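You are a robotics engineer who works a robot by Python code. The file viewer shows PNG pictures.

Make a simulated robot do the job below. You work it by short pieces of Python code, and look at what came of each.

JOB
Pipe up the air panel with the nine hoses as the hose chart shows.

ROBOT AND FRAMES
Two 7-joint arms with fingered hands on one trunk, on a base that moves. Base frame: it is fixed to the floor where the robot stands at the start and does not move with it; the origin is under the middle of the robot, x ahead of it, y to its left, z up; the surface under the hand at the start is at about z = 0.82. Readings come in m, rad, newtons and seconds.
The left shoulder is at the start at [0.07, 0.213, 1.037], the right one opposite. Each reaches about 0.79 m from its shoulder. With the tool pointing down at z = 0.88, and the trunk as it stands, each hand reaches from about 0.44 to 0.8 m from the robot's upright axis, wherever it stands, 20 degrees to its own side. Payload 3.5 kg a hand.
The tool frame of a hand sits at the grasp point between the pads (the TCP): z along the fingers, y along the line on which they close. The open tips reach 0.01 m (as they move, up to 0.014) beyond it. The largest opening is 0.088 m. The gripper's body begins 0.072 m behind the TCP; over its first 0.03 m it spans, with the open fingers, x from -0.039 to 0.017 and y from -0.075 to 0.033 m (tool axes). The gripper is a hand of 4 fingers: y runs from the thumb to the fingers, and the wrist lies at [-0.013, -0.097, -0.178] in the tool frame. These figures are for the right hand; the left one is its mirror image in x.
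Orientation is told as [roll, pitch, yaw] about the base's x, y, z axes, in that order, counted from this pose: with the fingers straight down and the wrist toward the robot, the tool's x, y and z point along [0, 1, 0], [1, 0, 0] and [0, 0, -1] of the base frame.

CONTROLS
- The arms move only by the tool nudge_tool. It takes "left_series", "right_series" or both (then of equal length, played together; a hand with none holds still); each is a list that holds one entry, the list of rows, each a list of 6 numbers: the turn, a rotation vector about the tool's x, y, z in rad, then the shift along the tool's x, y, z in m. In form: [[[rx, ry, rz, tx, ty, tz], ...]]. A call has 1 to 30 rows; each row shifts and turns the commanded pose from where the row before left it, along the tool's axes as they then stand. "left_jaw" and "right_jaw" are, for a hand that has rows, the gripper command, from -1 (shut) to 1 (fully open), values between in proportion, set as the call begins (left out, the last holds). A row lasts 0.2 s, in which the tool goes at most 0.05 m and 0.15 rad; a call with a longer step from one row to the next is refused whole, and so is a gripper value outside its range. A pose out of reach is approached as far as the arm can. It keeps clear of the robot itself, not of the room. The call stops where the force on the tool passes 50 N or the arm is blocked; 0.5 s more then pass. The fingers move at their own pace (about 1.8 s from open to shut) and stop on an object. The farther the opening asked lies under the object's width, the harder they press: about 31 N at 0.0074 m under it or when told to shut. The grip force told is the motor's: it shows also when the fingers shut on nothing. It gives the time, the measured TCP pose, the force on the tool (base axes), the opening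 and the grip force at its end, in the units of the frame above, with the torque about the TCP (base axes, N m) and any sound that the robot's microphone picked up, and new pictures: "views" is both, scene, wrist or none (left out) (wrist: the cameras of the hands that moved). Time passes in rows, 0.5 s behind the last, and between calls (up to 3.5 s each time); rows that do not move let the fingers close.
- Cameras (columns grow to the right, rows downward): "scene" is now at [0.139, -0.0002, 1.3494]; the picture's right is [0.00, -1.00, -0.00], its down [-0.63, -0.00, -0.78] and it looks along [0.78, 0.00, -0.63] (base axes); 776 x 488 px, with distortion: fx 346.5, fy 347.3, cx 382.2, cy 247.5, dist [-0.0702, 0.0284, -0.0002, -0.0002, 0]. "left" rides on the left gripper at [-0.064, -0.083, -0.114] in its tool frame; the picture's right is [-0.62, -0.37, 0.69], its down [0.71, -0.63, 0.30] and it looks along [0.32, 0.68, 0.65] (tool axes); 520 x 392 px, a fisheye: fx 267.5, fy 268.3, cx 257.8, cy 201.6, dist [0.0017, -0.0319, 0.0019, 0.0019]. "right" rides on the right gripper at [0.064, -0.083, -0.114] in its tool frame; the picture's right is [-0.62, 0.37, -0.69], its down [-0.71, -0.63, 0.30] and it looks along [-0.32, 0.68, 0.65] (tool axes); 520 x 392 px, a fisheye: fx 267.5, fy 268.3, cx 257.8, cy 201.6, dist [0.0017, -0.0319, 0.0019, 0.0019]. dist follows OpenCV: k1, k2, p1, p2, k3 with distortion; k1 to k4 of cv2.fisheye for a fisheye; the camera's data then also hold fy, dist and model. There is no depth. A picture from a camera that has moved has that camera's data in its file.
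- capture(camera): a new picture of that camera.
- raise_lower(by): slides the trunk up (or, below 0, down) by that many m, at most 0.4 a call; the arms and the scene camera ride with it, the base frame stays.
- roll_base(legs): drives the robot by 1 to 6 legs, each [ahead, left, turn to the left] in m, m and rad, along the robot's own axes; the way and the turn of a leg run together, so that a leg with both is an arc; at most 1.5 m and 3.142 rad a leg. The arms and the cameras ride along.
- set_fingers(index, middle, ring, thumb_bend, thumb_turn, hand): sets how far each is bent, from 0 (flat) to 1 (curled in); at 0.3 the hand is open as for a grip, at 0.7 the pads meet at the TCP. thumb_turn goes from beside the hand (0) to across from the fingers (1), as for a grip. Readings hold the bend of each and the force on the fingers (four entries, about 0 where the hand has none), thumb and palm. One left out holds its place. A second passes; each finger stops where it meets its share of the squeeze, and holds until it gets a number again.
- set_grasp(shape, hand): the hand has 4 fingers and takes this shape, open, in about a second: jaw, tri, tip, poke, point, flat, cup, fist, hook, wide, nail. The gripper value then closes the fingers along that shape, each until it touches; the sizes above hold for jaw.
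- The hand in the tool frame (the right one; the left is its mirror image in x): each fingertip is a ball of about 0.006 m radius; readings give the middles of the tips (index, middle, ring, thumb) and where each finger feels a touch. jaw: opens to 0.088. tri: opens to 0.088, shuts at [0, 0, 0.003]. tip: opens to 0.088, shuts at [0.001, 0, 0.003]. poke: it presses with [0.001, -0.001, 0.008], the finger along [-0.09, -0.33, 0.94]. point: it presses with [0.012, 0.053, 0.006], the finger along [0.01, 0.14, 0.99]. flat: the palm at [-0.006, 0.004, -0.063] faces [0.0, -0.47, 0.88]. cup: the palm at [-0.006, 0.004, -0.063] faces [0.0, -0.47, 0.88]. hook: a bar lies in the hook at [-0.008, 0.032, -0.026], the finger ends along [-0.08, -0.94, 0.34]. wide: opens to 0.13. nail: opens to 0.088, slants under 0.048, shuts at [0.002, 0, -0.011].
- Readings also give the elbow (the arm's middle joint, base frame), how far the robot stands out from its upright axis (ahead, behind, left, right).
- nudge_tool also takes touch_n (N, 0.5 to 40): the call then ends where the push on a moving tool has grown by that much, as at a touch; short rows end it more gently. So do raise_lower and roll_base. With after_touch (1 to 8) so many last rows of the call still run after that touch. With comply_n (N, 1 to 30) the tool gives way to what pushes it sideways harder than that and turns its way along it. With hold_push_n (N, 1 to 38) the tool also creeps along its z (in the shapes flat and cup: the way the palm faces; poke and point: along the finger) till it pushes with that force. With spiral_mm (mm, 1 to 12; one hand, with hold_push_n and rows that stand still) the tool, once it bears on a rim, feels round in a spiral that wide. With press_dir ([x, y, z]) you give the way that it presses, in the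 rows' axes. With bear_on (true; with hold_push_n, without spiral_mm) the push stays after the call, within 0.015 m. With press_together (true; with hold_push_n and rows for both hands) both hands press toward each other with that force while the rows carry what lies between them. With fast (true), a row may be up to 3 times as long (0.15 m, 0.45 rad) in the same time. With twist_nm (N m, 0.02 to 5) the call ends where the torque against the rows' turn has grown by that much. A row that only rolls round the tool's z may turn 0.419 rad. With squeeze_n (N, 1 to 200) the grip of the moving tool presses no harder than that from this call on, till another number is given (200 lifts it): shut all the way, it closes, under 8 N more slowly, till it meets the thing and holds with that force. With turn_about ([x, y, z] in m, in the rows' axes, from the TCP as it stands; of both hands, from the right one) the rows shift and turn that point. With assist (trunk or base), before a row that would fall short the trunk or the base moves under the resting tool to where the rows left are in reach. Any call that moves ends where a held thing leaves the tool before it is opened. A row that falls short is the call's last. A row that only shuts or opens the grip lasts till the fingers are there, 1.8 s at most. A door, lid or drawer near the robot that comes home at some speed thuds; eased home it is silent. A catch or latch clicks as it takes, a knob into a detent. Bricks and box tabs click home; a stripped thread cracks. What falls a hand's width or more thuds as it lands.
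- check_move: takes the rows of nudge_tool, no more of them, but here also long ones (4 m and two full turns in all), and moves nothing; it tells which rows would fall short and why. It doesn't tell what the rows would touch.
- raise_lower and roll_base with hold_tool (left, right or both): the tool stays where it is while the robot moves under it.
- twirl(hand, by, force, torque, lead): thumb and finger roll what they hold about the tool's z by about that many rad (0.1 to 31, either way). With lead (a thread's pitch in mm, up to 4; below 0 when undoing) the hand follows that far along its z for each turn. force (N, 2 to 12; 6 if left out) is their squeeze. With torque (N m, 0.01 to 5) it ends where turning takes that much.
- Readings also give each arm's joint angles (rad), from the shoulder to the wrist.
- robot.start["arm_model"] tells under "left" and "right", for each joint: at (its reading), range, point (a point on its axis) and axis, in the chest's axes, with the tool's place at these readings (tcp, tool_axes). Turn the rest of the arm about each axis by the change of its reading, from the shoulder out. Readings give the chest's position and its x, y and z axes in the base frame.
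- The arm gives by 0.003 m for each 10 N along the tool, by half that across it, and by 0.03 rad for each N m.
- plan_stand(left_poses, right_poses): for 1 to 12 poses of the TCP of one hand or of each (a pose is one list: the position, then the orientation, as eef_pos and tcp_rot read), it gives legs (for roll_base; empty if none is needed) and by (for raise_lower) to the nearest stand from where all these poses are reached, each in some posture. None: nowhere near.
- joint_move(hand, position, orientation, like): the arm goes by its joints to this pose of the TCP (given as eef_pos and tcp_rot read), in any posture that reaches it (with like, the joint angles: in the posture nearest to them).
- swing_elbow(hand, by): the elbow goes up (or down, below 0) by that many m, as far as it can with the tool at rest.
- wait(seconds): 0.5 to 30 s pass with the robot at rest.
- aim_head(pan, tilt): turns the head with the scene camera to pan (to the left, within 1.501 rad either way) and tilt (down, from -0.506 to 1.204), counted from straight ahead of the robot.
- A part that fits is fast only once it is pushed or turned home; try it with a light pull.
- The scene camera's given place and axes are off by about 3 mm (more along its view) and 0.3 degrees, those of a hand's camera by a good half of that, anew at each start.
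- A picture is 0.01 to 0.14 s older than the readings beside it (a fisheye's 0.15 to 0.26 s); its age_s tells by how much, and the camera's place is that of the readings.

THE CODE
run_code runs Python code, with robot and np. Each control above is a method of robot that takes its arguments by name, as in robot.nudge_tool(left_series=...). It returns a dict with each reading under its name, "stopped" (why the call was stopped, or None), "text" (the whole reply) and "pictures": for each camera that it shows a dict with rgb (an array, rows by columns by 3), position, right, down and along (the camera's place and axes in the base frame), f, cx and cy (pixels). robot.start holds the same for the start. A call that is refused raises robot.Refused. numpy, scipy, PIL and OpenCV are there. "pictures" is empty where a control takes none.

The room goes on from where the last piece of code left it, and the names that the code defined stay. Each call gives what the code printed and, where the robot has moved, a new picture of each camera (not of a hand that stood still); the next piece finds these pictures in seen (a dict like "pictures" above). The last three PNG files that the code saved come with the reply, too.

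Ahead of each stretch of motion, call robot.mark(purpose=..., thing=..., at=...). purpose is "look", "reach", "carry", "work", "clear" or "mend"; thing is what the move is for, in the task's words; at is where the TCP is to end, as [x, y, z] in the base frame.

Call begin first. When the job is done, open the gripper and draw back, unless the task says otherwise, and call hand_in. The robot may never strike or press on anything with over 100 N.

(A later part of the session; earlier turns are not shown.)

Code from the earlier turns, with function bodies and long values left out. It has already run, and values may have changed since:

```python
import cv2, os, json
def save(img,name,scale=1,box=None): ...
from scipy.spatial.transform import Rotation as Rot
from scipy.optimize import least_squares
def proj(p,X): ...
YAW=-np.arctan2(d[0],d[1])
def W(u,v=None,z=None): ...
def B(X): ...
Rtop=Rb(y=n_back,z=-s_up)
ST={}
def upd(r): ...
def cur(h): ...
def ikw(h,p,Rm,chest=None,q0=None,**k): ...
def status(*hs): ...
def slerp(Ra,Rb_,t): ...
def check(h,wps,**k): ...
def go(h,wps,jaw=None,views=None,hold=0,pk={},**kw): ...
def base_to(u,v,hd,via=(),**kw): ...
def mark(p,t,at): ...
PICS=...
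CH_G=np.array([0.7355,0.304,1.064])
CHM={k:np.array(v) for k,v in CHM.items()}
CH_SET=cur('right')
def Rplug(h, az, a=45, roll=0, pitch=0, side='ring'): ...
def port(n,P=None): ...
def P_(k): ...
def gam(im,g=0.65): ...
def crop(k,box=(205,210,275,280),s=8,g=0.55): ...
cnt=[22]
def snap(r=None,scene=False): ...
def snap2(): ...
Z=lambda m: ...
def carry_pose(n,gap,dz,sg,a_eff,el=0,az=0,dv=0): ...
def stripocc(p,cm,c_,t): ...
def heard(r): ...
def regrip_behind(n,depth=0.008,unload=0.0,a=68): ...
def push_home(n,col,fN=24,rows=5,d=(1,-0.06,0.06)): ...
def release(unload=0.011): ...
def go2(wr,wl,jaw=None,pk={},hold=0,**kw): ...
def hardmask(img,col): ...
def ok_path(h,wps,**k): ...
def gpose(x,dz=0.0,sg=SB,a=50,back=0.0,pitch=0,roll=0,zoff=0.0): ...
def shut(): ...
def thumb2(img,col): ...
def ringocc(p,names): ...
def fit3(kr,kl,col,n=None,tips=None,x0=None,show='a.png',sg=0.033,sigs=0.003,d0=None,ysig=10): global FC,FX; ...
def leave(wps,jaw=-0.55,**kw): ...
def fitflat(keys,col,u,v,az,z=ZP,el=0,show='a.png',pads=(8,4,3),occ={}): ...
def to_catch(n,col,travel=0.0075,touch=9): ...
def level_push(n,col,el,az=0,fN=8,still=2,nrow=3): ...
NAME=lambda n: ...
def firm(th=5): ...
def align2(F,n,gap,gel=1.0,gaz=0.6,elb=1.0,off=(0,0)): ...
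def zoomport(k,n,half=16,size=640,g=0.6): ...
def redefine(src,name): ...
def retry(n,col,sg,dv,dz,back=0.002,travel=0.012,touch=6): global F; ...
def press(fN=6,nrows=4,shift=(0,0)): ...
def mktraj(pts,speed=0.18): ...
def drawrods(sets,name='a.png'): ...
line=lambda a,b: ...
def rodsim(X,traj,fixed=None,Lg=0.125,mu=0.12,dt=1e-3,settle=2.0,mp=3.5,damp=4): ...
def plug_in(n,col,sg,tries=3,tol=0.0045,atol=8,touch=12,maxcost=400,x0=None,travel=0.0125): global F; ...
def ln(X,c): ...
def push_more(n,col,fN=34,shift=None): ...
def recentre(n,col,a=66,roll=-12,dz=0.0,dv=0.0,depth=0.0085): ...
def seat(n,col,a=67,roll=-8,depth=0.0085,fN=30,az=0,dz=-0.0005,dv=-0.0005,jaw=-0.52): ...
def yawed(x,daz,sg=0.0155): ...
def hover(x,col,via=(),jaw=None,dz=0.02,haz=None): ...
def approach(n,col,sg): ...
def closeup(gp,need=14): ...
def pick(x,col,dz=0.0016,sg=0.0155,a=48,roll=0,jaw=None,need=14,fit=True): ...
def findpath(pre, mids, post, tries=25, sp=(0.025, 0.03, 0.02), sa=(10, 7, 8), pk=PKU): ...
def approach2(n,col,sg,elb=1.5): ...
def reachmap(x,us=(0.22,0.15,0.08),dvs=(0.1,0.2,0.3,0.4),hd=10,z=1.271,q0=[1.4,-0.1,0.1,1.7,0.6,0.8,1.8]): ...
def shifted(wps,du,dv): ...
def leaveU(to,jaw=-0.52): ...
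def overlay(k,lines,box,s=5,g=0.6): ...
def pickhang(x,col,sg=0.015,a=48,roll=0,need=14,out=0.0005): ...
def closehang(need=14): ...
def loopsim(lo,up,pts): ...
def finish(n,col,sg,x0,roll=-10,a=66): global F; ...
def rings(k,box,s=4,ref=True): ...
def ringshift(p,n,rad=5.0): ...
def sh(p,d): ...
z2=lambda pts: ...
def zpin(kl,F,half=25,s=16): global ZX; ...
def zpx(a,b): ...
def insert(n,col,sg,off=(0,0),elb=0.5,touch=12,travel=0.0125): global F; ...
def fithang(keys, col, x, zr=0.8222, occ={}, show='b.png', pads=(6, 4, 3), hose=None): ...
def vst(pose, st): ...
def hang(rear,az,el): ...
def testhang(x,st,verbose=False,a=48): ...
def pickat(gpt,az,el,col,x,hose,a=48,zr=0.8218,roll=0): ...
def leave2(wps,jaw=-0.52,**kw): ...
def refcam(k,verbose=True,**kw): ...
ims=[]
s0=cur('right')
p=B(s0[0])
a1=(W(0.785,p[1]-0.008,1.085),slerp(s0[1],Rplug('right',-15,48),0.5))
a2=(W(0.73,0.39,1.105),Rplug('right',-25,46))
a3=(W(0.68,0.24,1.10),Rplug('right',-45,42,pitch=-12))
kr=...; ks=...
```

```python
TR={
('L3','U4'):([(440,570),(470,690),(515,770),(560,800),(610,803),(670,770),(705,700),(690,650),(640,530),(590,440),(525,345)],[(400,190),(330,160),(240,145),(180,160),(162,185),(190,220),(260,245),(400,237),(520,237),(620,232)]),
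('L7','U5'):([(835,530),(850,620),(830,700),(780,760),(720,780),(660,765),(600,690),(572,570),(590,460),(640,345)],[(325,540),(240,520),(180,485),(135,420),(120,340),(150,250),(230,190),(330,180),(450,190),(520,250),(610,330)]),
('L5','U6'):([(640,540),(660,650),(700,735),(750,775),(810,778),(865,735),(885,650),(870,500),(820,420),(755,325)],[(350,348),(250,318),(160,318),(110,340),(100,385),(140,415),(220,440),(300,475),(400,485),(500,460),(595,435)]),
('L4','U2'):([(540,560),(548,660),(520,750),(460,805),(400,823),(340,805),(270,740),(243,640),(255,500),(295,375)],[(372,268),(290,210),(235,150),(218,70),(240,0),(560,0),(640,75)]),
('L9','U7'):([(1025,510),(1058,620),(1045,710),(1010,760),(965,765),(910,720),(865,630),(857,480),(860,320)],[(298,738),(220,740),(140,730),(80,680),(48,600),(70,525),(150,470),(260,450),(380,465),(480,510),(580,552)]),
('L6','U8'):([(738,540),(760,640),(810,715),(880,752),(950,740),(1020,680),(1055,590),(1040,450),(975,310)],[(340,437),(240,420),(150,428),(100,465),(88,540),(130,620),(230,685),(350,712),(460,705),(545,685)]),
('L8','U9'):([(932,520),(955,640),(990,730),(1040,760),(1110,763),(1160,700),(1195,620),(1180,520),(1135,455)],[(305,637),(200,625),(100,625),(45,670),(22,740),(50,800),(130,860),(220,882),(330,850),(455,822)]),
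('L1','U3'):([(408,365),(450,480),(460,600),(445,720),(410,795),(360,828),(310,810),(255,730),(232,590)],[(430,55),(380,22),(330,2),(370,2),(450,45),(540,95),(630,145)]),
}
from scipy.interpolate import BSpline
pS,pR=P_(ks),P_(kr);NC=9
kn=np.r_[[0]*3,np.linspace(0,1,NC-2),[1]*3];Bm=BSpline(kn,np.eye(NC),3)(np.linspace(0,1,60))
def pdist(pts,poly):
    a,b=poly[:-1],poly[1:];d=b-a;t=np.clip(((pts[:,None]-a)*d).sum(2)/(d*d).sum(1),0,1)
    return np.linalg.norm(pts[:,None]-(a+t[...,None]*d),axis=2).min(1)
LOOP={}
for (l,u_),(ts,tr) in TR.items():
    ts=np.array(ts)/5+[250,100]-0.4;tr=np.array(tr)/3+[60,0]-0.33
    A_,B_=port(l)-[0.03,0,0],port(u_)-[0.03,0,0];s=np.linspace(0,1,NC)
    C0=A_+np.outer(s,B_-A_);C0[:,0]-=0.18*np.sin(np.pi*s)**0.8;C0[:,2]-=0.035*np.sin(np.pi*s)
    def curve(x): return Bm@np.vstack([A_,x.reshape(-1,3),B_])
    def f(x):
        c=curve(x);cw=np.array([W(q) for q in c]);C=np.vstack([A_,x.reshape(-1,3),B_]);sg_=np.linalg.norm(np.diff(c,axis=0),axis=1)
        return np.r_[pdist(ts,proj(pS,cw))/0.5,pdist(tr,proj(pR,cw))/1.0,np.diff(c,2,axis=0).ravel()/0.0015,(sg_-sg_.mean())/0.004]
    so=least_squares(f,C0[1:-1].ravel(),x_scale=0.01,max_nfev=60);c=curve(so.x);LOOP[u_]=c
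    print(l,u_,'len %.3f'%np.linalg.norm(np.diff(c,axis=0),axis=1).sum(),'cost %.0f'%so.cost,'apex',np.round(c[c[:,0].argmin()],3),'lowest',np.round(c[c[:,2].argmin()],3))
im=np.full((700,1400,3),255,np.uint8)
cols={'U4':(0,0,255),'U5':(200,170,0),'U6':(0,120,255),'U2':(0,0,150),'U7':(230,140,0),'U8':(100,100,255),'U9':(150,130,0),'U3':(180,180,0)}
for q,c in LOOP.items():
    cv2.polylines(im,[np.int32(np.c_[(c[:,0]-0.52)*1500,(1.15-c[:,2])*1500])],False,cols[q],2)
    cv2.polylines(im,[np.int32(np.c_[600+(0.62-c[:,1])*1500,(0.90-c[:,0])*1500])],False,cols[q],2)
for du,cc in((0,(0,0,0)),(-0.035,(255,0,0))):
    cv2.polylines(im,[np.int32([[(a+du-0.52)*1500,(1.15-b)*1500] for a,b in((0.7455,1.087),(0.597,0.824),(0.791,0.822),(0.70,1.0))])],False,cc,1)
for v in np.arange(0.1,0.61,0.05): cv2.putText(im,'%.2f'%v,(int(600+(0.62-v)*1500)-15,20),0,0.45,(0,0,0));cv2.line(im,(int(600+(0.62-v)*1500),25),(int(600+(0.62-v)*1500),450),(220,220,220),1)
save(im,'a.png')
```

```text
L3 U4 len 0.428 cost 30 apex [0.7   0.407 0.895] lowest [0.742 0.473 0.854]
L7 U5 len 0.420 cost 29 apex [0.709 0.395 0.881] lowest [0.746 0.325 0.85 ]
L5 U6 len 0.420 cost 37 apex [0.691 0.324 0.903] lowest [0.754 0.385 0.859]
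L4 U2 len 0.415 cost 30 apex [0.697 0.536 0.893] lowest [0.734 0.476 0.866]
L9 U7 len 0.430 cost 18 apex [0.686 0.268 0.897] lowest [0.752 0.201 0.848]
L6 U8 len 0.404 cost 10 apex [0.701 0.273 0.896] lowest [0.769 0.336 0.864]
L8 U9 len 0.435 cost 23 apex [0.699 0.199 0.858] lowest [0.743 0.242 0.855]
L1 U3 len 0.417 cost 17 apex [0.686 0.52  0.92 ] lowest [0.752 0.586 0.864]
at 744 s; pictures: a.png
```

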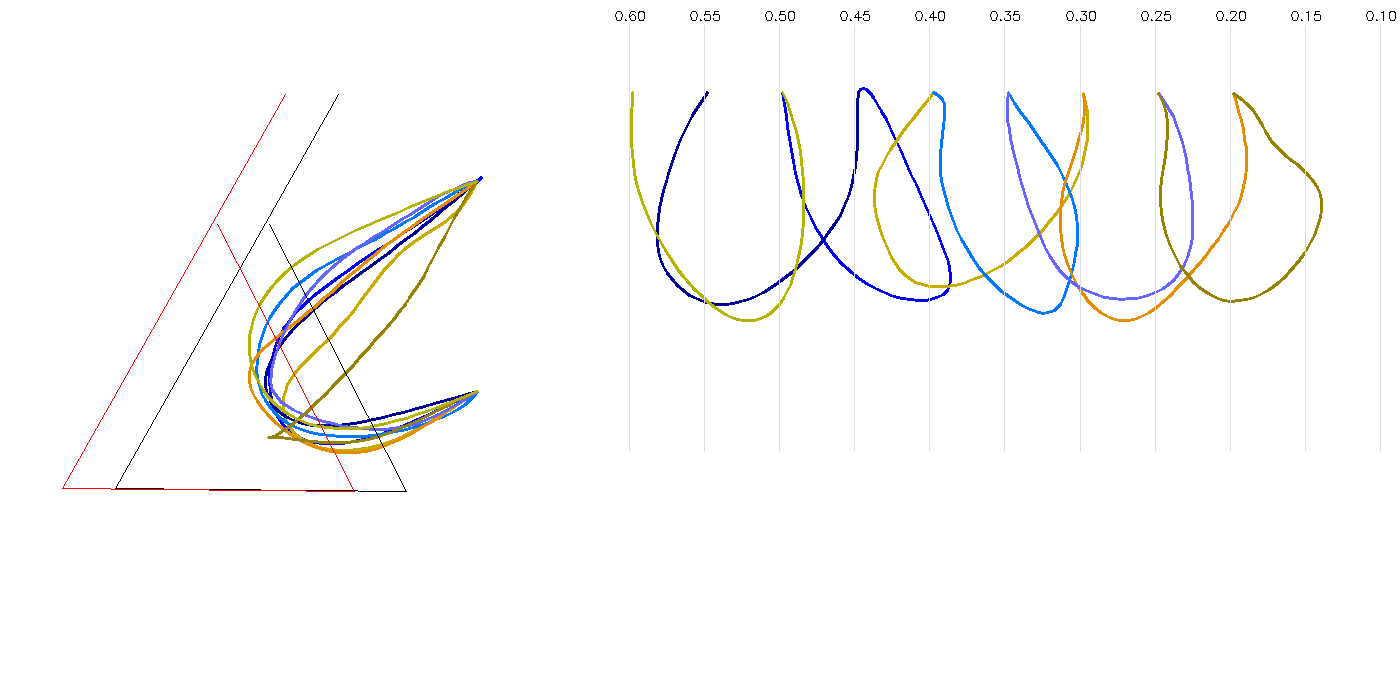

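```python
SC=(0.1296,-0.528,55)
Gp=(CH_SET[0],Rtop)
trav=vst((Gp[0]+W(-0.085,0.03,0.15),Rtop),SC)
pre=vst((Gp[0]+W(-0.004,0,0.065),Rtop),SC);gr=vst(Gp,SC);lift=vst((Gp[0]+W(-0.01,0,0.09),Rtop),SC)
print(B(trav[0]),B(gr[0]))
check('right',[trav]);check('right',[trav,pre,gr,lift],blend=0.005)
q,e,el=ikw('right',*gr,q0=[2.0,0.3,0.0,0.8,0.3,0.0,0.0]);print(np.round(q,2),e,el)
sl=cur('left');print(B(sl[0]),np.round([B(sl[1][:,i]) for i in range(3)],2))
for pos,rv in(((0.60,0.70,1.30),(0,0,30)),((0.58,0.70,1.33),(0,20,40)),((0.56,0.72,1.30),(20,20,50)),((0.60,0.66,1.30),(0,0,0))):
    wl=[(W(pos),Rot.from_rotvec(W(np.radians(rv))).as_matrix()@sl[1])]
    q,e,el=ikw('left',*wl[0]);print(pos,rv,ok_path('left',wl),np.round(q,2),el,np.round(B(wl[0][1][:,2]),2))
```

```text
[ 0.58   -0.0742  1.194 ] [ 0.6187 -0.1556  1.044 ]
check right 16 every row is in reach
right fingertips at the last pose, as now bent (base frame): [[0.565, -0.186, 1.184], [0.561, -0.191, 1.231], [0.55, -0.201, 1.238], [0.548, -0.161, 1.201]]
check right 23 every row is in reach
right fingertips at the last pose, as now bent (base frame): [[0.583, -0.265, 1.124], [0.579, -0.27, 1.171], [0.569, -0.28, 1.178], [0.566, -0.24, 1.141]]
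[ 2.2   0.99 -0.4   0.75  0.23 -1.01 -0.29] 0.00014984850167439433 [0.4346 0.0482 1.3398]
[0.8193 0.5946 1.1646] [[ 0.02 -0.09  1.  ]
 [-0.68 -0.73 -0.05]
 [ 0.74 -0.67 -0.07]]
(0.6, 0.7, 1.3) (0, 0, 30) True [ 2.92  0.77 -0.12  2.24 -0.78 -0.19 -2.78] [0.2209 0.9115 1.4703] [ 0.97 -0.21 -0.07]
(0.58, 0.7, 1.33) (0, 20, 40) True [ 2.94 -0.   -0.61  2.23 -1.44 -0.05 -2.08] [0.2621 0.7229 1.5569] [ 0.92 -0.06 -0.38]
(0.56, 0.72, 1.3) (20, 20, 50) True [ 2.94 -0.37 -0.82  2.31 -1.44 -0.1  -2.07] [0.2732 0.6203 1.5453] [ 0.86  0.19 -0.47]
(0.6, 0.66, 1.3) (0, 0, 0) True [ 2.52  0.65  0.07  1.8  -1.24 -0.66 -2.53] [0.3114 0.8964 1.4465] [ 0.74 -0.67 -0.07]
at 744 s; pictures: scene
```

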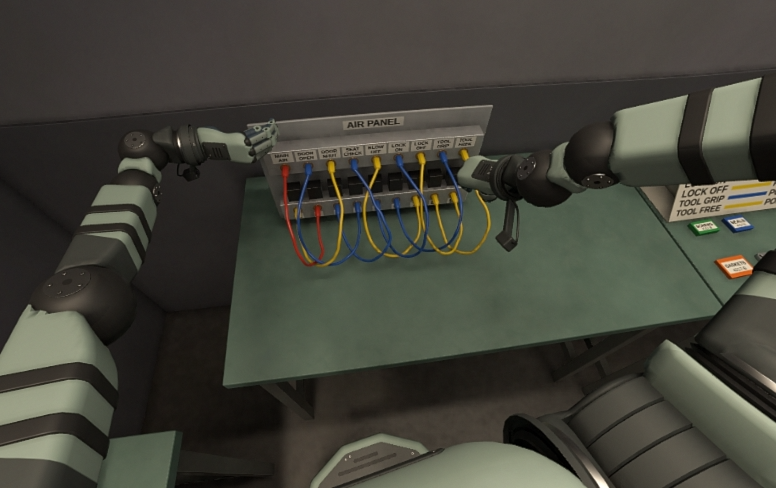

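```python
wl=[(W(0.63,0.73,1.28),sl[1])]
print(ok_path('left',wl))
mark('reach','hose chart (set aside earlier)',Gp[0])
r=go2([trav],wl,pk=dict(step=0.04,astep=0.12));status('right');status('left')
if not r['stopped']:
    r=base_to(*SC,via=[(0.125,-0.15,35)]);status('right')
    k=snap(r,scene=True);ks='S%d'%cnt[0]
```

```text
True
t 747.4 stopped None | base [0.1486 0.4736] hd 9.9 chest z 1.2718
  right p [ 0.5813 -0.0762  1.1954] F [-0.7 -0.2  0. ] T [-0.02 -0.    0.02] w 0.0228 g 0.0 ff [0.0, 0.0, 0.1, 0.0, 0.1, 0.0] 
    q [2.759, 0.539, -0.925, 1.33, -0.04, -1.031, -0.038] elbow [0.3849 0.1232 1.4895]
  >> left joints allow a turn about the tool's z of: [0.698, -2.967]
  >> right joints allow a turn about the tool's z of: [1.745, -1.047]
t 747.4 stopped None | base [0.1486 0.4736] hd 9.9 chest z 1.2718
  left p [0.6291 0.7289 1.2779] F [ 0.1  0.2 -0.5] T [-0.01 -0.02 -0.02] w 0.0027 g 0.1 ff [0.1, 0.0, 0.1, 0.0, 0.0, 0.0] 
    q [2.246, 0.948, 0.487, 1.555, -0.967, -0.997, -2.552] elbow [0.2953 0.9531 1.367 ]
  >> left joints allow a turn about the tool's z of: [0.698, -2.967]
  >> right joints allow a turn about the tool's z of: [1.745, -1.047]
t 753.5 stopped None | base [ 0.1249 -0.5327] hd 54.9 chest z 1.2721
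  right p [ 0.8223 -0.6114  1.1953] F [ 0.9 -0.1 -0.8] T [-0.    0.02 -0.03] w 0.0228 g 0.0 ff [0.1, 0.0, 0.0, 0.1, 0.0, 0.1] 
    q [2.761, 0.538, -0.925, 1.335, -0.042, -1.028, -0.04] elbow [ 0.5427 -0.6077  1.491 ]
at 754 s; pictures: scene, right, left
```

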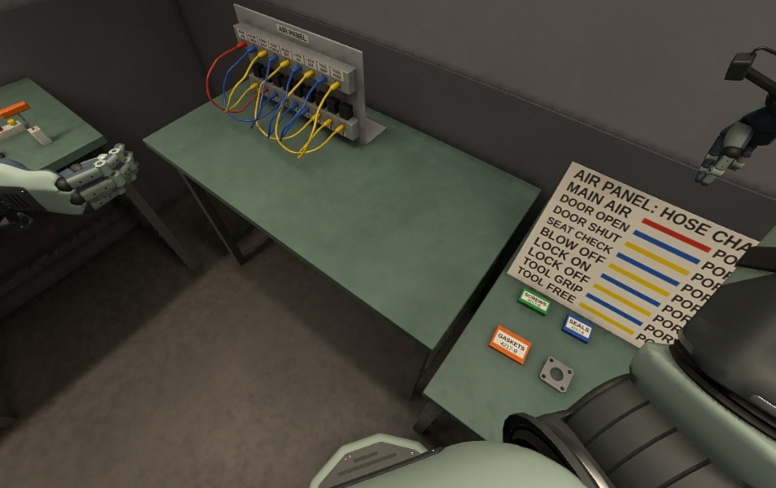

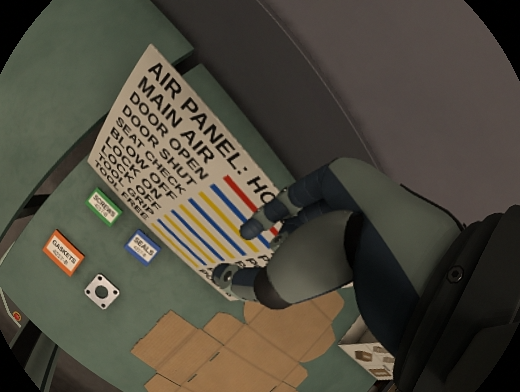

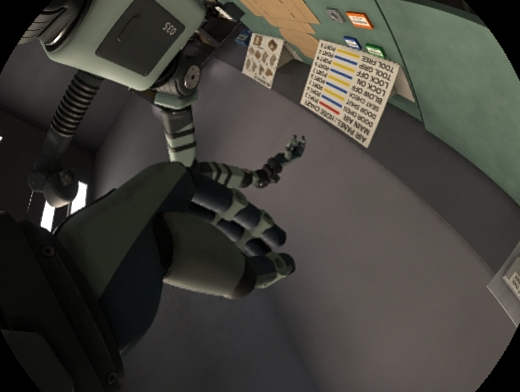

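```python
kl='L%d'%cnt[0];PICS[kl]=robot.capture(camera='left')['pictures']['left']
obs=[(ks,'TL',(574,162)),(ks,'BL',(507,273)),(k,'TL',(151,44)),(k,'BL',(88,163)),(kl,'TL',(367,148)),(kl,'BL',(403,65)),(kl,'TR',(300,102)),(kl,'BR',(319,39))]
def chtf(x,Pt): return Rot.from_euler('z',x[2]).apply(Pt-CH_G)+[x[0],x[1],CH_G[2]+x[3]]
f=lambda x:np.r_[np.concatenate([proj(P_(q),W(chtf(x,CHM[c_])))-uv for q,c_,uv in obs]),(x[3]+0.02)/0.001]
so=least_squares(f,[0.905,-0.64,0,-0.02]);xc=so.x;print(xc,np.degrees(xc[2]),np.round(so.fun,1))
ims=[]
for q,c_,uv in obs:
    x0,y0=int(uv[0])-12,int(uv[1])-12;im=crop(q,(x0,y0,x0+24,y0+24),8,0.7).copy();pp=(proj(P_(q),W(chtf(xc,CHM[c_])))-[x0,y0]+0.5)*8
    cv2.circle(im,(int(pp[0]),int(pp[1])),3,(255,0,0),-1);ims.append(im)
save(np.vstack([np.hstack(ims[:4]),np.hstack(ims[4:])]),'a.png')
save(crop(kl,(290,25,440,160),7,0.6),'b.png')
```

```text
[ 0.9032 -0.6427  0.0093 -0.0208] 0.5335803834890458 [-0.2 -1.2  0.1 -0.5 -0.2  1.  -0.5 -1.5 -0.9  0.1 -2.8  0.2 -0.6  0.6  1.4 -0.3 -0.8]
at 754 s; pictures: a.png, b.png
```

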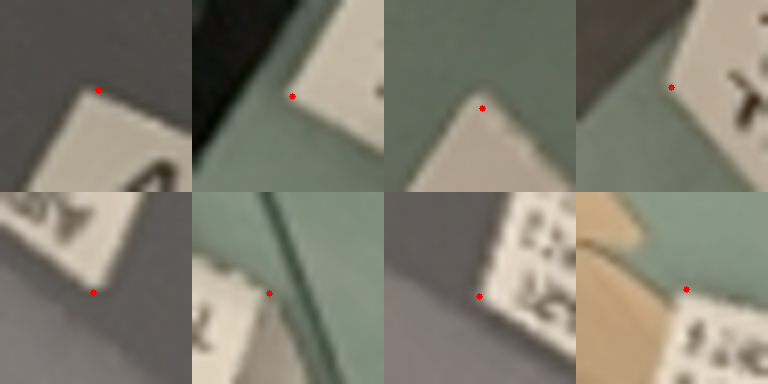

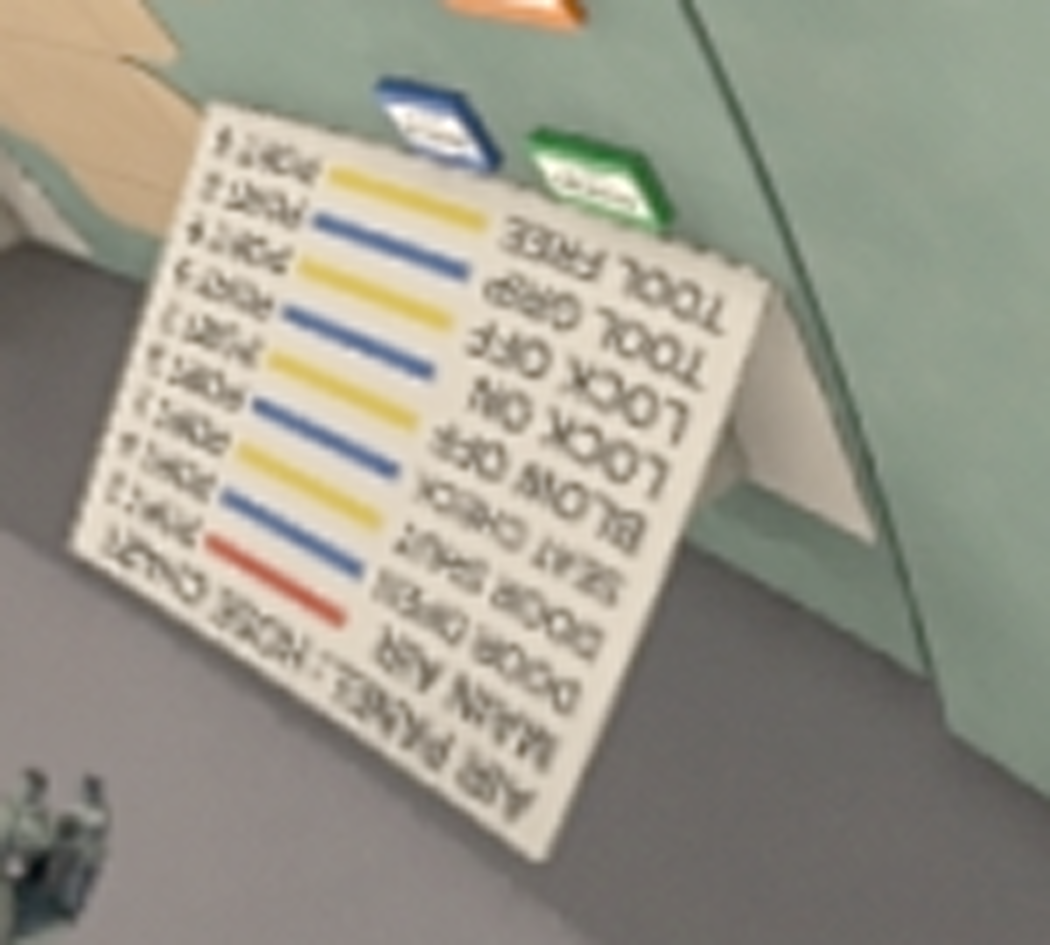

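```python
def onz(p_,uv,z,x0):
    return least_squares(lambda x:proj(p_,W(x[0],x[1],z))-uv,x0).x
for uv in((396.7,93.1),(414.6,102.4),(400.0,65.2)): print(onz(P_(kl),np.array(uv),0.804,[0.9,-0.5]))
Rg=Rot.from_euler('z',xc[2]).as_matrix()@Rtop
Gp=(W(xc[0],xc[1]+0.001,1.043),Rg)
pre=(Gp[0]+W(-0.004,0,0.062),Rg);lift=(Gp[0]+W(-0.006,0,0.09),Rg)
check('right',[pre,Gp,lift],blend=0.005)
```

```text
[ 0.9513 -0.5164]
[ 0.9489 -0.4274]
[ 0.7619 -0.4346]
check right 9 every row is in reach
right fingertips at the last pose, as now bent (base frame): [[0.783, -0.791, 1.122], [0.785, -0.798, 1.169], [0.784, -0.812, 1.176], [0.753, -0.786, 1.139]]
at 754 s; pictures: scene
```

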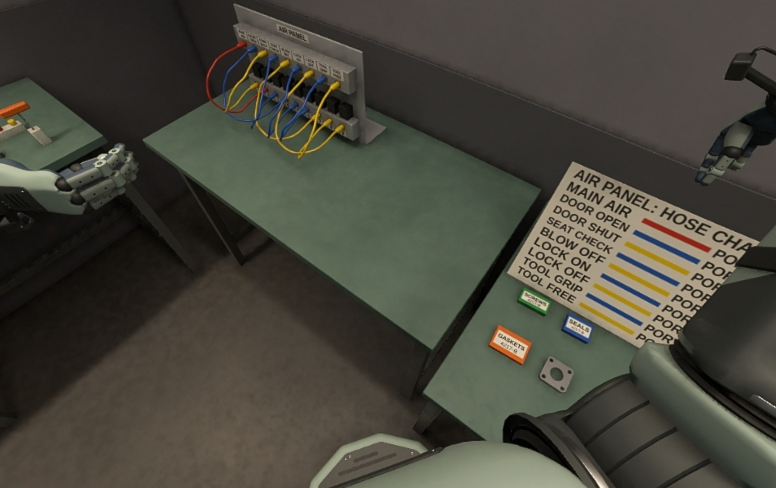

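```python
mark('reach','hose chart (set aside earlier)',Gp[0])
r=upd(robot.set_grasp(shape='jaw',hand='right'))
r=go('right',[pre],jaw=0.3,squeeze_n=200,pk=dict(step=0.035),hold=1);status('right')
k=snap();PICS['L%d'%cnt[0]]=robot.capture(camera='left')['pictures']['left']
im=gam(PICS[k]['rgb'],0.7).copy()
for a_,b_ in(('TL','TR'),('TL','BL')):
    pts=np.array([proj(P_(k),W(chtf(xc,CHM[a_]+(CHM[b_]-CHM[a_])*t))) for t in np.linspace(0,1,40)])
    for q in pts: cv2.circle(im,(int(round(q[0])),int(round(q[1]))),1,(255,0,0),-1)
save(cv2.resize(im,None,fx=2,fy=2),'a.png')
s1=cur('right');print([B(s1[0]+s1[1]@np.array(t_)) for t_ in ST['right_fingertips']],chtf(xc,(CHM['TL']+CHM['TR'])/2))
```

```text
t 757.1 stopped None | base [ 0.1249 -0.5327] hd 54.9 chest z 1.2714
  right p [ 0.8986 -0.6422  1.104 ] F [0.5 0.8 0. ] T [-0.01  0.01  0.  ] w 0.0602 g 0.0 ff [0.1, 0.1, 0.0, 0.0, 0.0, 0.1] 
    q [2.393, 0.888, -0.721, 0.831, -0.084, -1.089, -0.049] elbow [ 0.6149 -0.6278  1.3816]
  >> right joints allow a turn about the tool's z of: [1.047, -0.524]
[array([ 0.9273, -0.6377,  1.0834]), array([ 0.9266, -0.6509,  1.0846]), array([ 0.9299, -0.6653,  1.0865]), array([ 0.8664, -0.6427,  1.1188])] [ 0.9132 -0.6426  1.0662]
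at 757 s; pictures: scene, right, a.png
```

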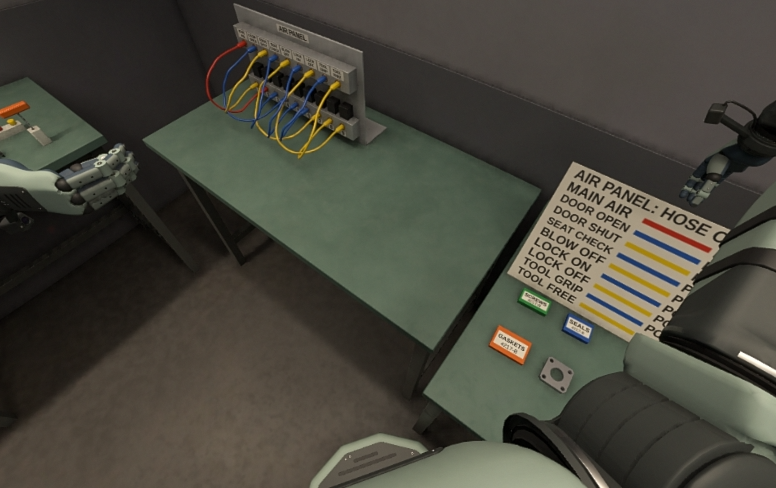

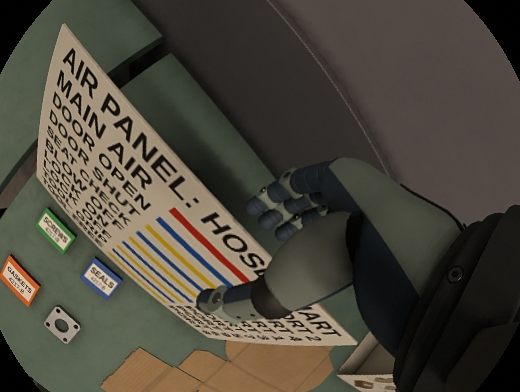

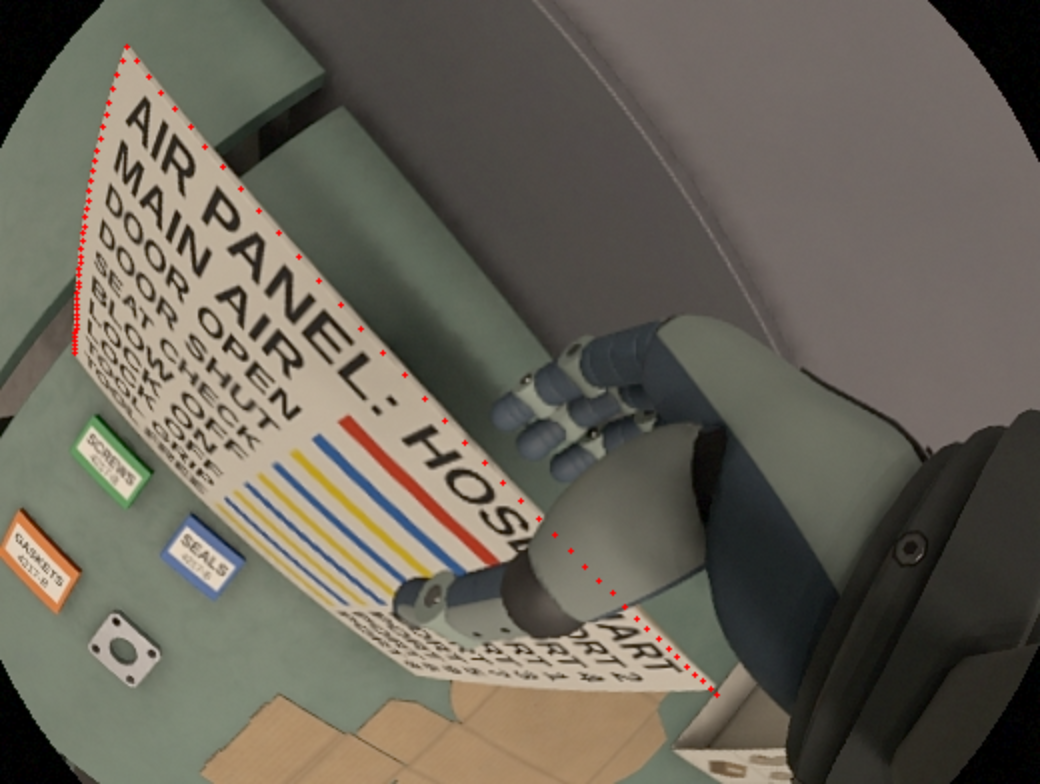

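```python
Gp=(W(xc[0],xc[1]+0.005,1.042),Rg)
w1=(W(0.905,xc[1]+0.003,1.08),Rg)
r=go('right',[w1,Gp],pk=dict(step=0.016,blend=0.01));status('right')
r=upd(robot.nudge_tool(right_series=[[[0.]*6]],right_jaw=-1,squeeze_n=200));status('right');print(ST['right_fingertips'],ST['right_touch'])
r=upd(robot.nudge_tool(right_series=[[[0.]*6]]));status('right')
GRIP=cur('right');print(B(GRIP[0]))
```

```text
t 758.7 stopped None | base [ 0.1249 -0.5327] hd 54.9 chest z 1.2724
  right p [ 0.9018 -0.6377  1.0435] F [ 0.5  0.5 -0.2] T [-0.03 -0.02 -0.02] w 0.0602 g 0.1 ff [0.0, 0.1, 0.0, 0.0, 0.0, 0.0] 
    q [2.22, 0.949, -0.593, 0.805, -0.098, -0.995, -0.028] elbow [ 0.6262 -0.6225  1.3497]
  >> right joints allow a turn about the tool's z of: [0.873, -0.524]
t 762.0 stopped None | base [ 0.1249 -0.5327] hd 54.9 chest z 1.2724
  right p [ 0.9018 -0.6381  1.0434] F [ 0.4  1.  -0.3] T [ 0.13 -0.04  0.  ] w 0.0 g 31.3 ff [19.2, 6.9, 3.8, 0.0, 28.9, 0.0] 
    q [2.227, 0.951, -0.597, 0.81, -0.099, -0.991, -0.03] elbow [ 0.6248 -0.6259  1.3526]
  >> right joints allow a turn about the tool's z of: [0.873, -0.524]
[[0.0048, 0.002, 0.0031], [-0.0109, 0.0023, 0.0027], [-0.0233, 0.0023, -0.0005], [-0.0002, -0.0072, 0.0019]] [[0.005, -0.0006, 0.0031], [-0.0115, -0.0011, 0.0019], [-0.0228, -0.0023, -0.0001], [0.0006, -0.0037, 0.0023]]
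t 762.3 stopped None | base [ 0.1249 -0.5327] hd 54.9 chest z 1.2724
  right p [ 0.9018 -0.6381  1.0434] F [-0.9 -0.2  0.3] T [ 0.09 -0.05  0.03] w 0.0 g 31.1 ff [19.4, 6.9, 3.8, 0.1, 29.0, 0.0] 
    q [2.227, 0.951, -0.597, 0.81, -0.099, -0.991, -0.03] elbow [ 0.6248 -0.6259  1.3526]
  >> right joints allow a turn about the tool's z of: [0.873, -0.524]
[ 0.9018 -0.6381  1.0434]
at 762 s; pictures: scene, right
```

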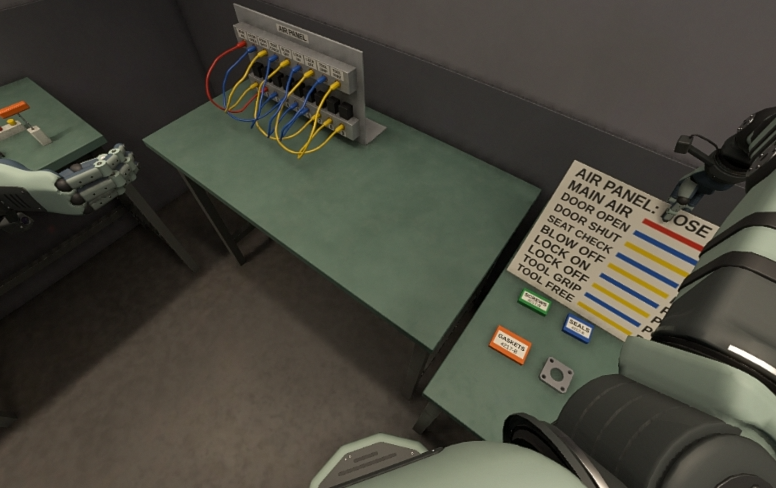

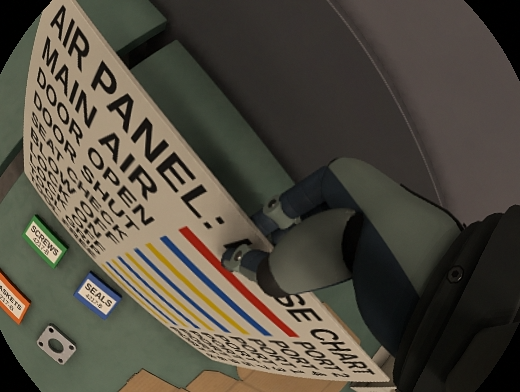

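```python
def rz(d,Rm): return Rot.from_euler('z',np.radians(d)).as_matrix()@Rm
Rc=Rot.from_rotvec(W(np.radians([0,3,0]))).as_matrix()@Rtop
for SF in((0.08,0.47,15),(0.06,0.47,15),(0.08,0.50,10),(0.05,0.50,12),(0.08,0.45,22)):
    lift=(GRIP[0]+W(-0.004,0,0.09),GRIP[1])
    car=vst((W(0.565,0.304,1.14),Rc),SF);low=vst((W(0.575,0.304,1.072),Rc),SF);fin=vst((W(0.70,0.304,1.066),Rc),SF);out=vst((W(0.69,0.304,1.15),Rc),SF)
    print(SF,B(car[0]),ok_path('right',[lift,car],blend=0.02),ok_path('right',[lift,car,low,fin,out],blend=0.005,step=0.045))
```

```text
(0.08, 0.47, 15) [ 0.6035 -0.3489  1.14  ] True True
(0.06, 0.47, 15) [ 0.6189 -0.3361  1.14  ] True True
(0.08, 0.5, 10) [ 0.6069 -0.3292  1.14  ] True True
(0.05, 0.5, 12) [ 0.6356 -0.3257  1.14  ] True True
(0.08, 0.45, 22) [ 0.6115 -0.3918  1.14  ] True True
at 762 s; pictures: scene
```

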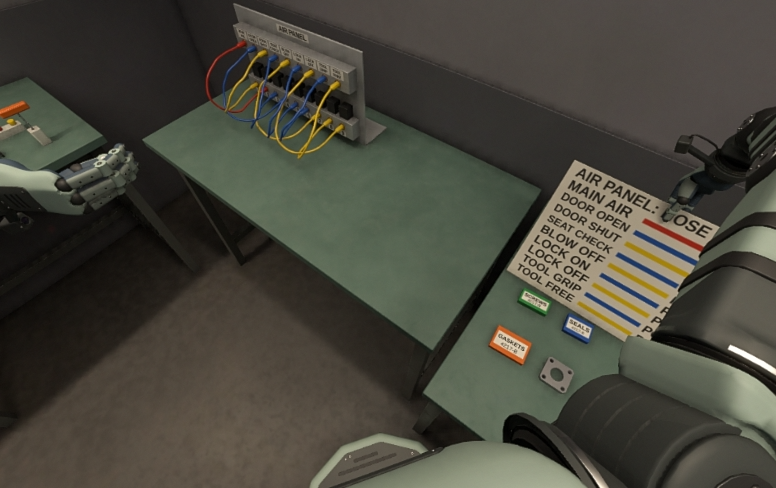

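```python
SF=(0.08,0.47,15)
car=vst((W(0.565,0.304,1.14),Rc),SF)
mark('carry','hose chart back to its place in front of the panel',W(0.70,0.304,1.064))
r=go('right',[lift],pk=dict(step=0.02));status('right');print(ST['right_fingertips'])
k=snap();PICS['L%d'%cnt[0]]=robot.capture(camera='left')['pictures']['left']
if not r['stopped'] and ST['right_finger forces'][4]>15:
    r=go('right',[car],pk=dict(step=0.03,astep=0.08));status('right');print(ST['right_fingertips'])
```

```text
t 764.7 stopped None | base [ 0.1249 -0.5327] hd 54.9 chest z 1.2724
  right p [ 0.8992 -0.638   1.1336] F [-0.  -0.5 -2.5] T [ 0.04 -0.1   0.  ] w 0.0 g 31.0 ff [21.3, 7.4, 1.7, 0.0, 29.4, 0.1] 
    q [2.442, 0.857, -0.744, 0.817, -0.068, -1.147, -0.052] elbow [ 0.6121 -0.6266  1.3976]
  >> right joints allow a turn about the tool's z of: [1.047, -0.524]
[[0.0048, 0.002, 0.0031], [-0.0107, 0.0007, 0.0013], [-0.0228, 0.0017, -0.0015], [-0.0002, -0.0072, 0.0019]]
t 769.0 stopped None | base [ 0.1249 -0.5327] hd 54.9 chest z 1.273
  right p [ 0.6034 -0.3495  1.1408] F [-0.3 -0.1 -1.6] T [ 0.05 -0.06  0.03] w 0.0 g 30.7 ff [20.7, 7.6, 3.5, 0.0, 30.8, 0.0] 
    q [2.733, 0.028, -0.295, 1.96, -0.126, -0.693, 0.07] elbow [ 0.4376 -0.4891  1.5353]
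  >> right joints allow a turn about the tool's z of: [0.873, -1.571]
[[0.0046, 0.0008, 0.0032], [-0.0095, 0.0011, 0.0023], [-0.0228, 0.0011, 0.0005], [-0.001, -0.0075, 0.0024]]
at 769 s; pictures: scene, right
```

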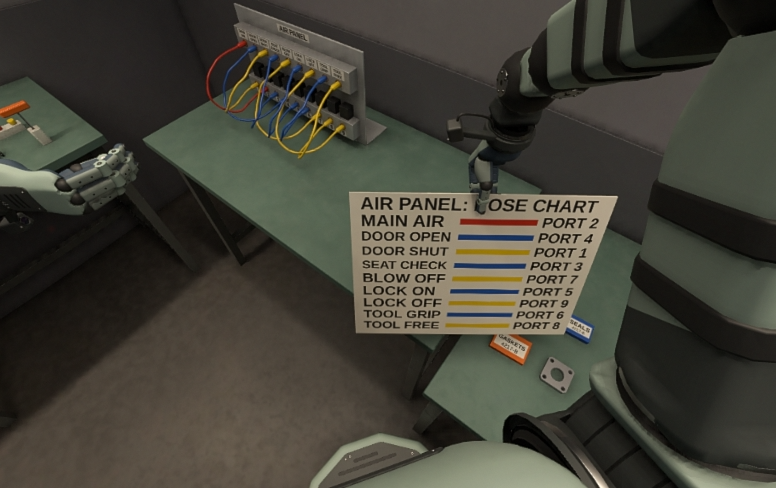

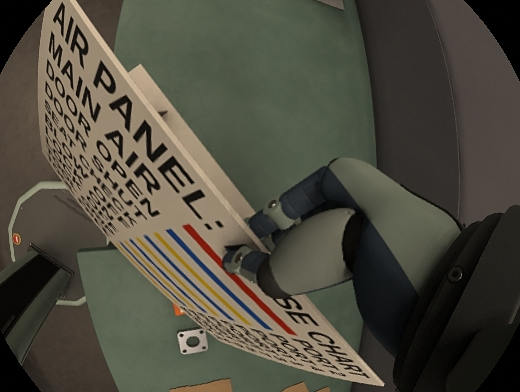

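```python
k=snap(scene=True);ks='S%d'%cnt[0];kl='L%d'%cnt[0];PICS[kl]=robot.capture(camera='left')['pictures']['left']
def fitchart2(obs,x0):
    tf=lambda x,Pt:Rot.from_rotvec(x[:3]).apply(Pt-CH_G)+x[3:]
    f=lambda x:np.concatenate([proj(P_(q),W(tf(x,CHM[c_])))-uv for q,c_,uv in obs]+[(x[3:]-B(cur('right')[0]))*100])
    s=least_squares(f,x0);x=s.x
    ims=[]
    for q,c_,uv in obs:
        x0_,y0_=max(int(uv[0])-12,0),max(min(int(uv[1])-12,PICS[q]['rgb'].shape[0]-24),0);im=crop(q,(x0_,y0_,x0_+24,y0_+24),8,0.7).copy();pp=(proj(P_(q),W(tf(x,CHM[c_])))-[x0_,y0_]+0.5)*8
        cv2.circle(im,(int(pp[0]),int(pp[1])),3,(255,0,0),-1);ims.append(im)
    save(np.hstack(ims),'a.png')
    print('euler zyx',np.round(Rot.from_rotvec(x[:3]).as_euler('ZYX',degrees=True),1),'grip pt',x[3:],'res',np.round(s.fun,1))
    return x,{c_:tf(x,v) for c_,v in CHM.items()}
obs=[(ks,'TL',(349,193)),(ks,'TR',(617,197)),(ks,'BL',(355,333)),(ks,'BR',(564,335)),(k,'TR',(383,386)),(k,'FL',(141,66))]
xh,pts=fitchart2(obs,np.r_[0,0,0.7,B(cur('right')[0])])
tp,tR=cur('right');INH={c_:tR.T@(W(v)-tp) for c_,v in pts.items()};RINH=tR.T@Rot.from_euler('z',YAW).as_matrix()@Rot.from_rotvec(xh[:3]).as_matrix()
for c_,v in INH.items(): print(c_,B(W(0.565,0.304,1.14)+Rc@v))
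save(PICS[kl]['rgb'],'b.png')
```

```text
euler zyx [37.  -5.6  0.2] grip pt [ 0.6044 -0.3548  1.1385] res [ 0.4 -0.5 -0.7  0.1  0.3  1.1 -2.3 -0.2  0.9  1.   0.4  1.   0.1 -0.5 -0.2]
TL [0.5806 0.5081 1.1615]
TR [0.5596 0.0896 1.1617]
BL [0.458  0.5141 0.8855]
BR [0.437  0.0956 0.8858]
FL [0.6511 0.5044 0.902 ]
FR [0.6301 0.0859 0.9023]
at 769 s; pictures: a.png, b.png
```

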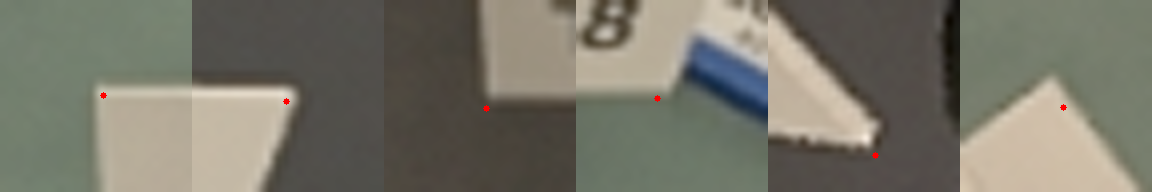

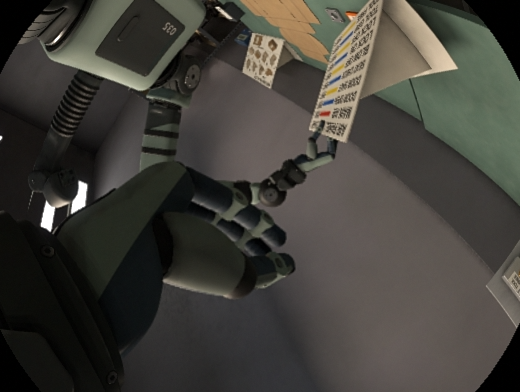

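```python
r=base_to(*SF,via=[(0.08,-0.13,15)]);status('right');print(ST['right_fingertips'])
k=snap(r,scene=True);ks='S%d'%cnt[0];kl='L%d'%cnt[0];PICS[kl]=robot.capture(camera='left')['pictures']['left']
tp,tR=cur('right')
for q in(ks,k,kl): print(q,{c_:np.round(proj(P_(q),tp+tR@v)).astype(int).tolist() for c_,v in INH.items()})
```

```text
t 775.4 stopped None | base [0.0843 0.4634] hd 15.6 chest z 1.2718
  right p [0.5663 0.3032 1.1396] F [-0.5  0.2 -2.4] T [ 0.01 -0.12  0.  ] w 0.0 g 31.0 ff [20.5, 5.1, 3.5, 0.0, 28.0, 0.2] 
    q [2.731, 0.021, -0.293, 1.96, -0.12, -0.691, 0.072] elbow [0.3488 0.2971 1.5312]
[[0.0053, 0.0023, 0.0033], [-0.0076, 0.0017, 0.0024], [-0.0231, -0.0008, -0.0001], [-0.0009, -0.0079, 0.002]]
S264 {'TL': [348, 195], 'TR': [615, 197], 'BL': [356, 335], 'BR': [562, 335], 'FL': [359, 250], 'FR': [542, 251]}
R264 {'TL': [52, -21], 'TR': [384, 386], 'BL': [44, 155], 'BR': [220, 341], 'FL': [141, 66], 'FR': [301, 269]}
L264 {'TL': [350, 138], 'TR': [308, 130], 'BL': [390, -17], 'BR': [335, 41], 'FL': [460, 68], 'FR': [377, 88]}
at 775 s; pictures: scene, right, left
```

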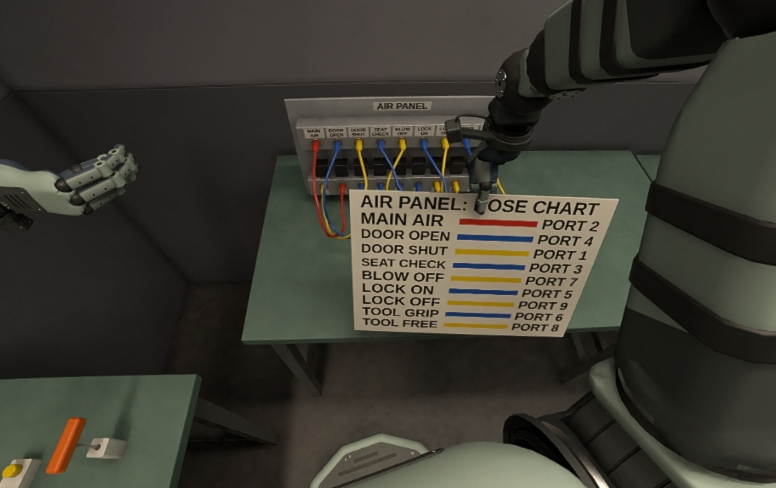

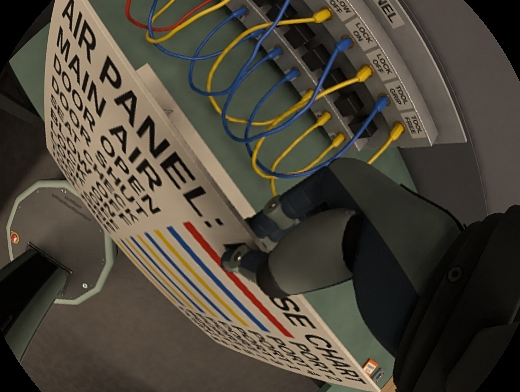

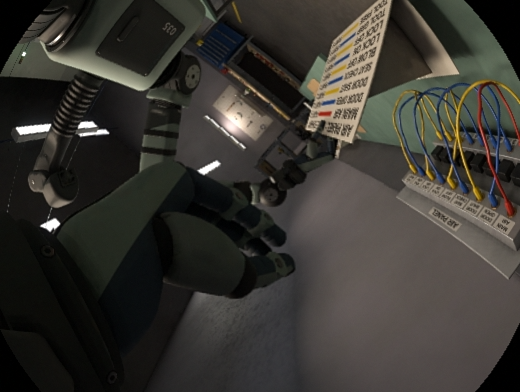

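```python
obs=[(ks,'TL',(350,190)),(ks,'TR',(618,199)),(ks,'BL',(354,330)),(ks,'BR',(564,337)),(k,'FL',(148,64)),(kl,'TL',(353,143)),(kl,'FL',(458,73)),(kl,'TR',(306,128))]
xh,pts=fitchart2(obs,np.r_[0,-0.09,0,B(cur('right')[0])])
for c_,v in pts.items(): print(c_,v)
save(crop(kl,(290,0,520,230),5,0.7),'b.png')
```

```text
euler zyx [-4.7 -5.7 -0.5] grip pt [0.5649 0.2966 1.1397] res [-0.4 -0.6  0.9 -0.1  0.9  0.4 -1.4  0.4 -0.1  1.  -0.6 -0.1  2.2 -0.  -0.1  1.2 -0.1 -0.7  0. ]
TL [0.5898 0.505  1.1618]
TR [0.5553 0.0874 1.1654]
BL [0.4684 0.5126 0.8853]
BR [0.434  0.095  0.8889]
FL [0.661  0.4969 0.9026]
FR [0.6266 0.0793 0.9063]
at 775 s; pictures: a.png, b.png
```

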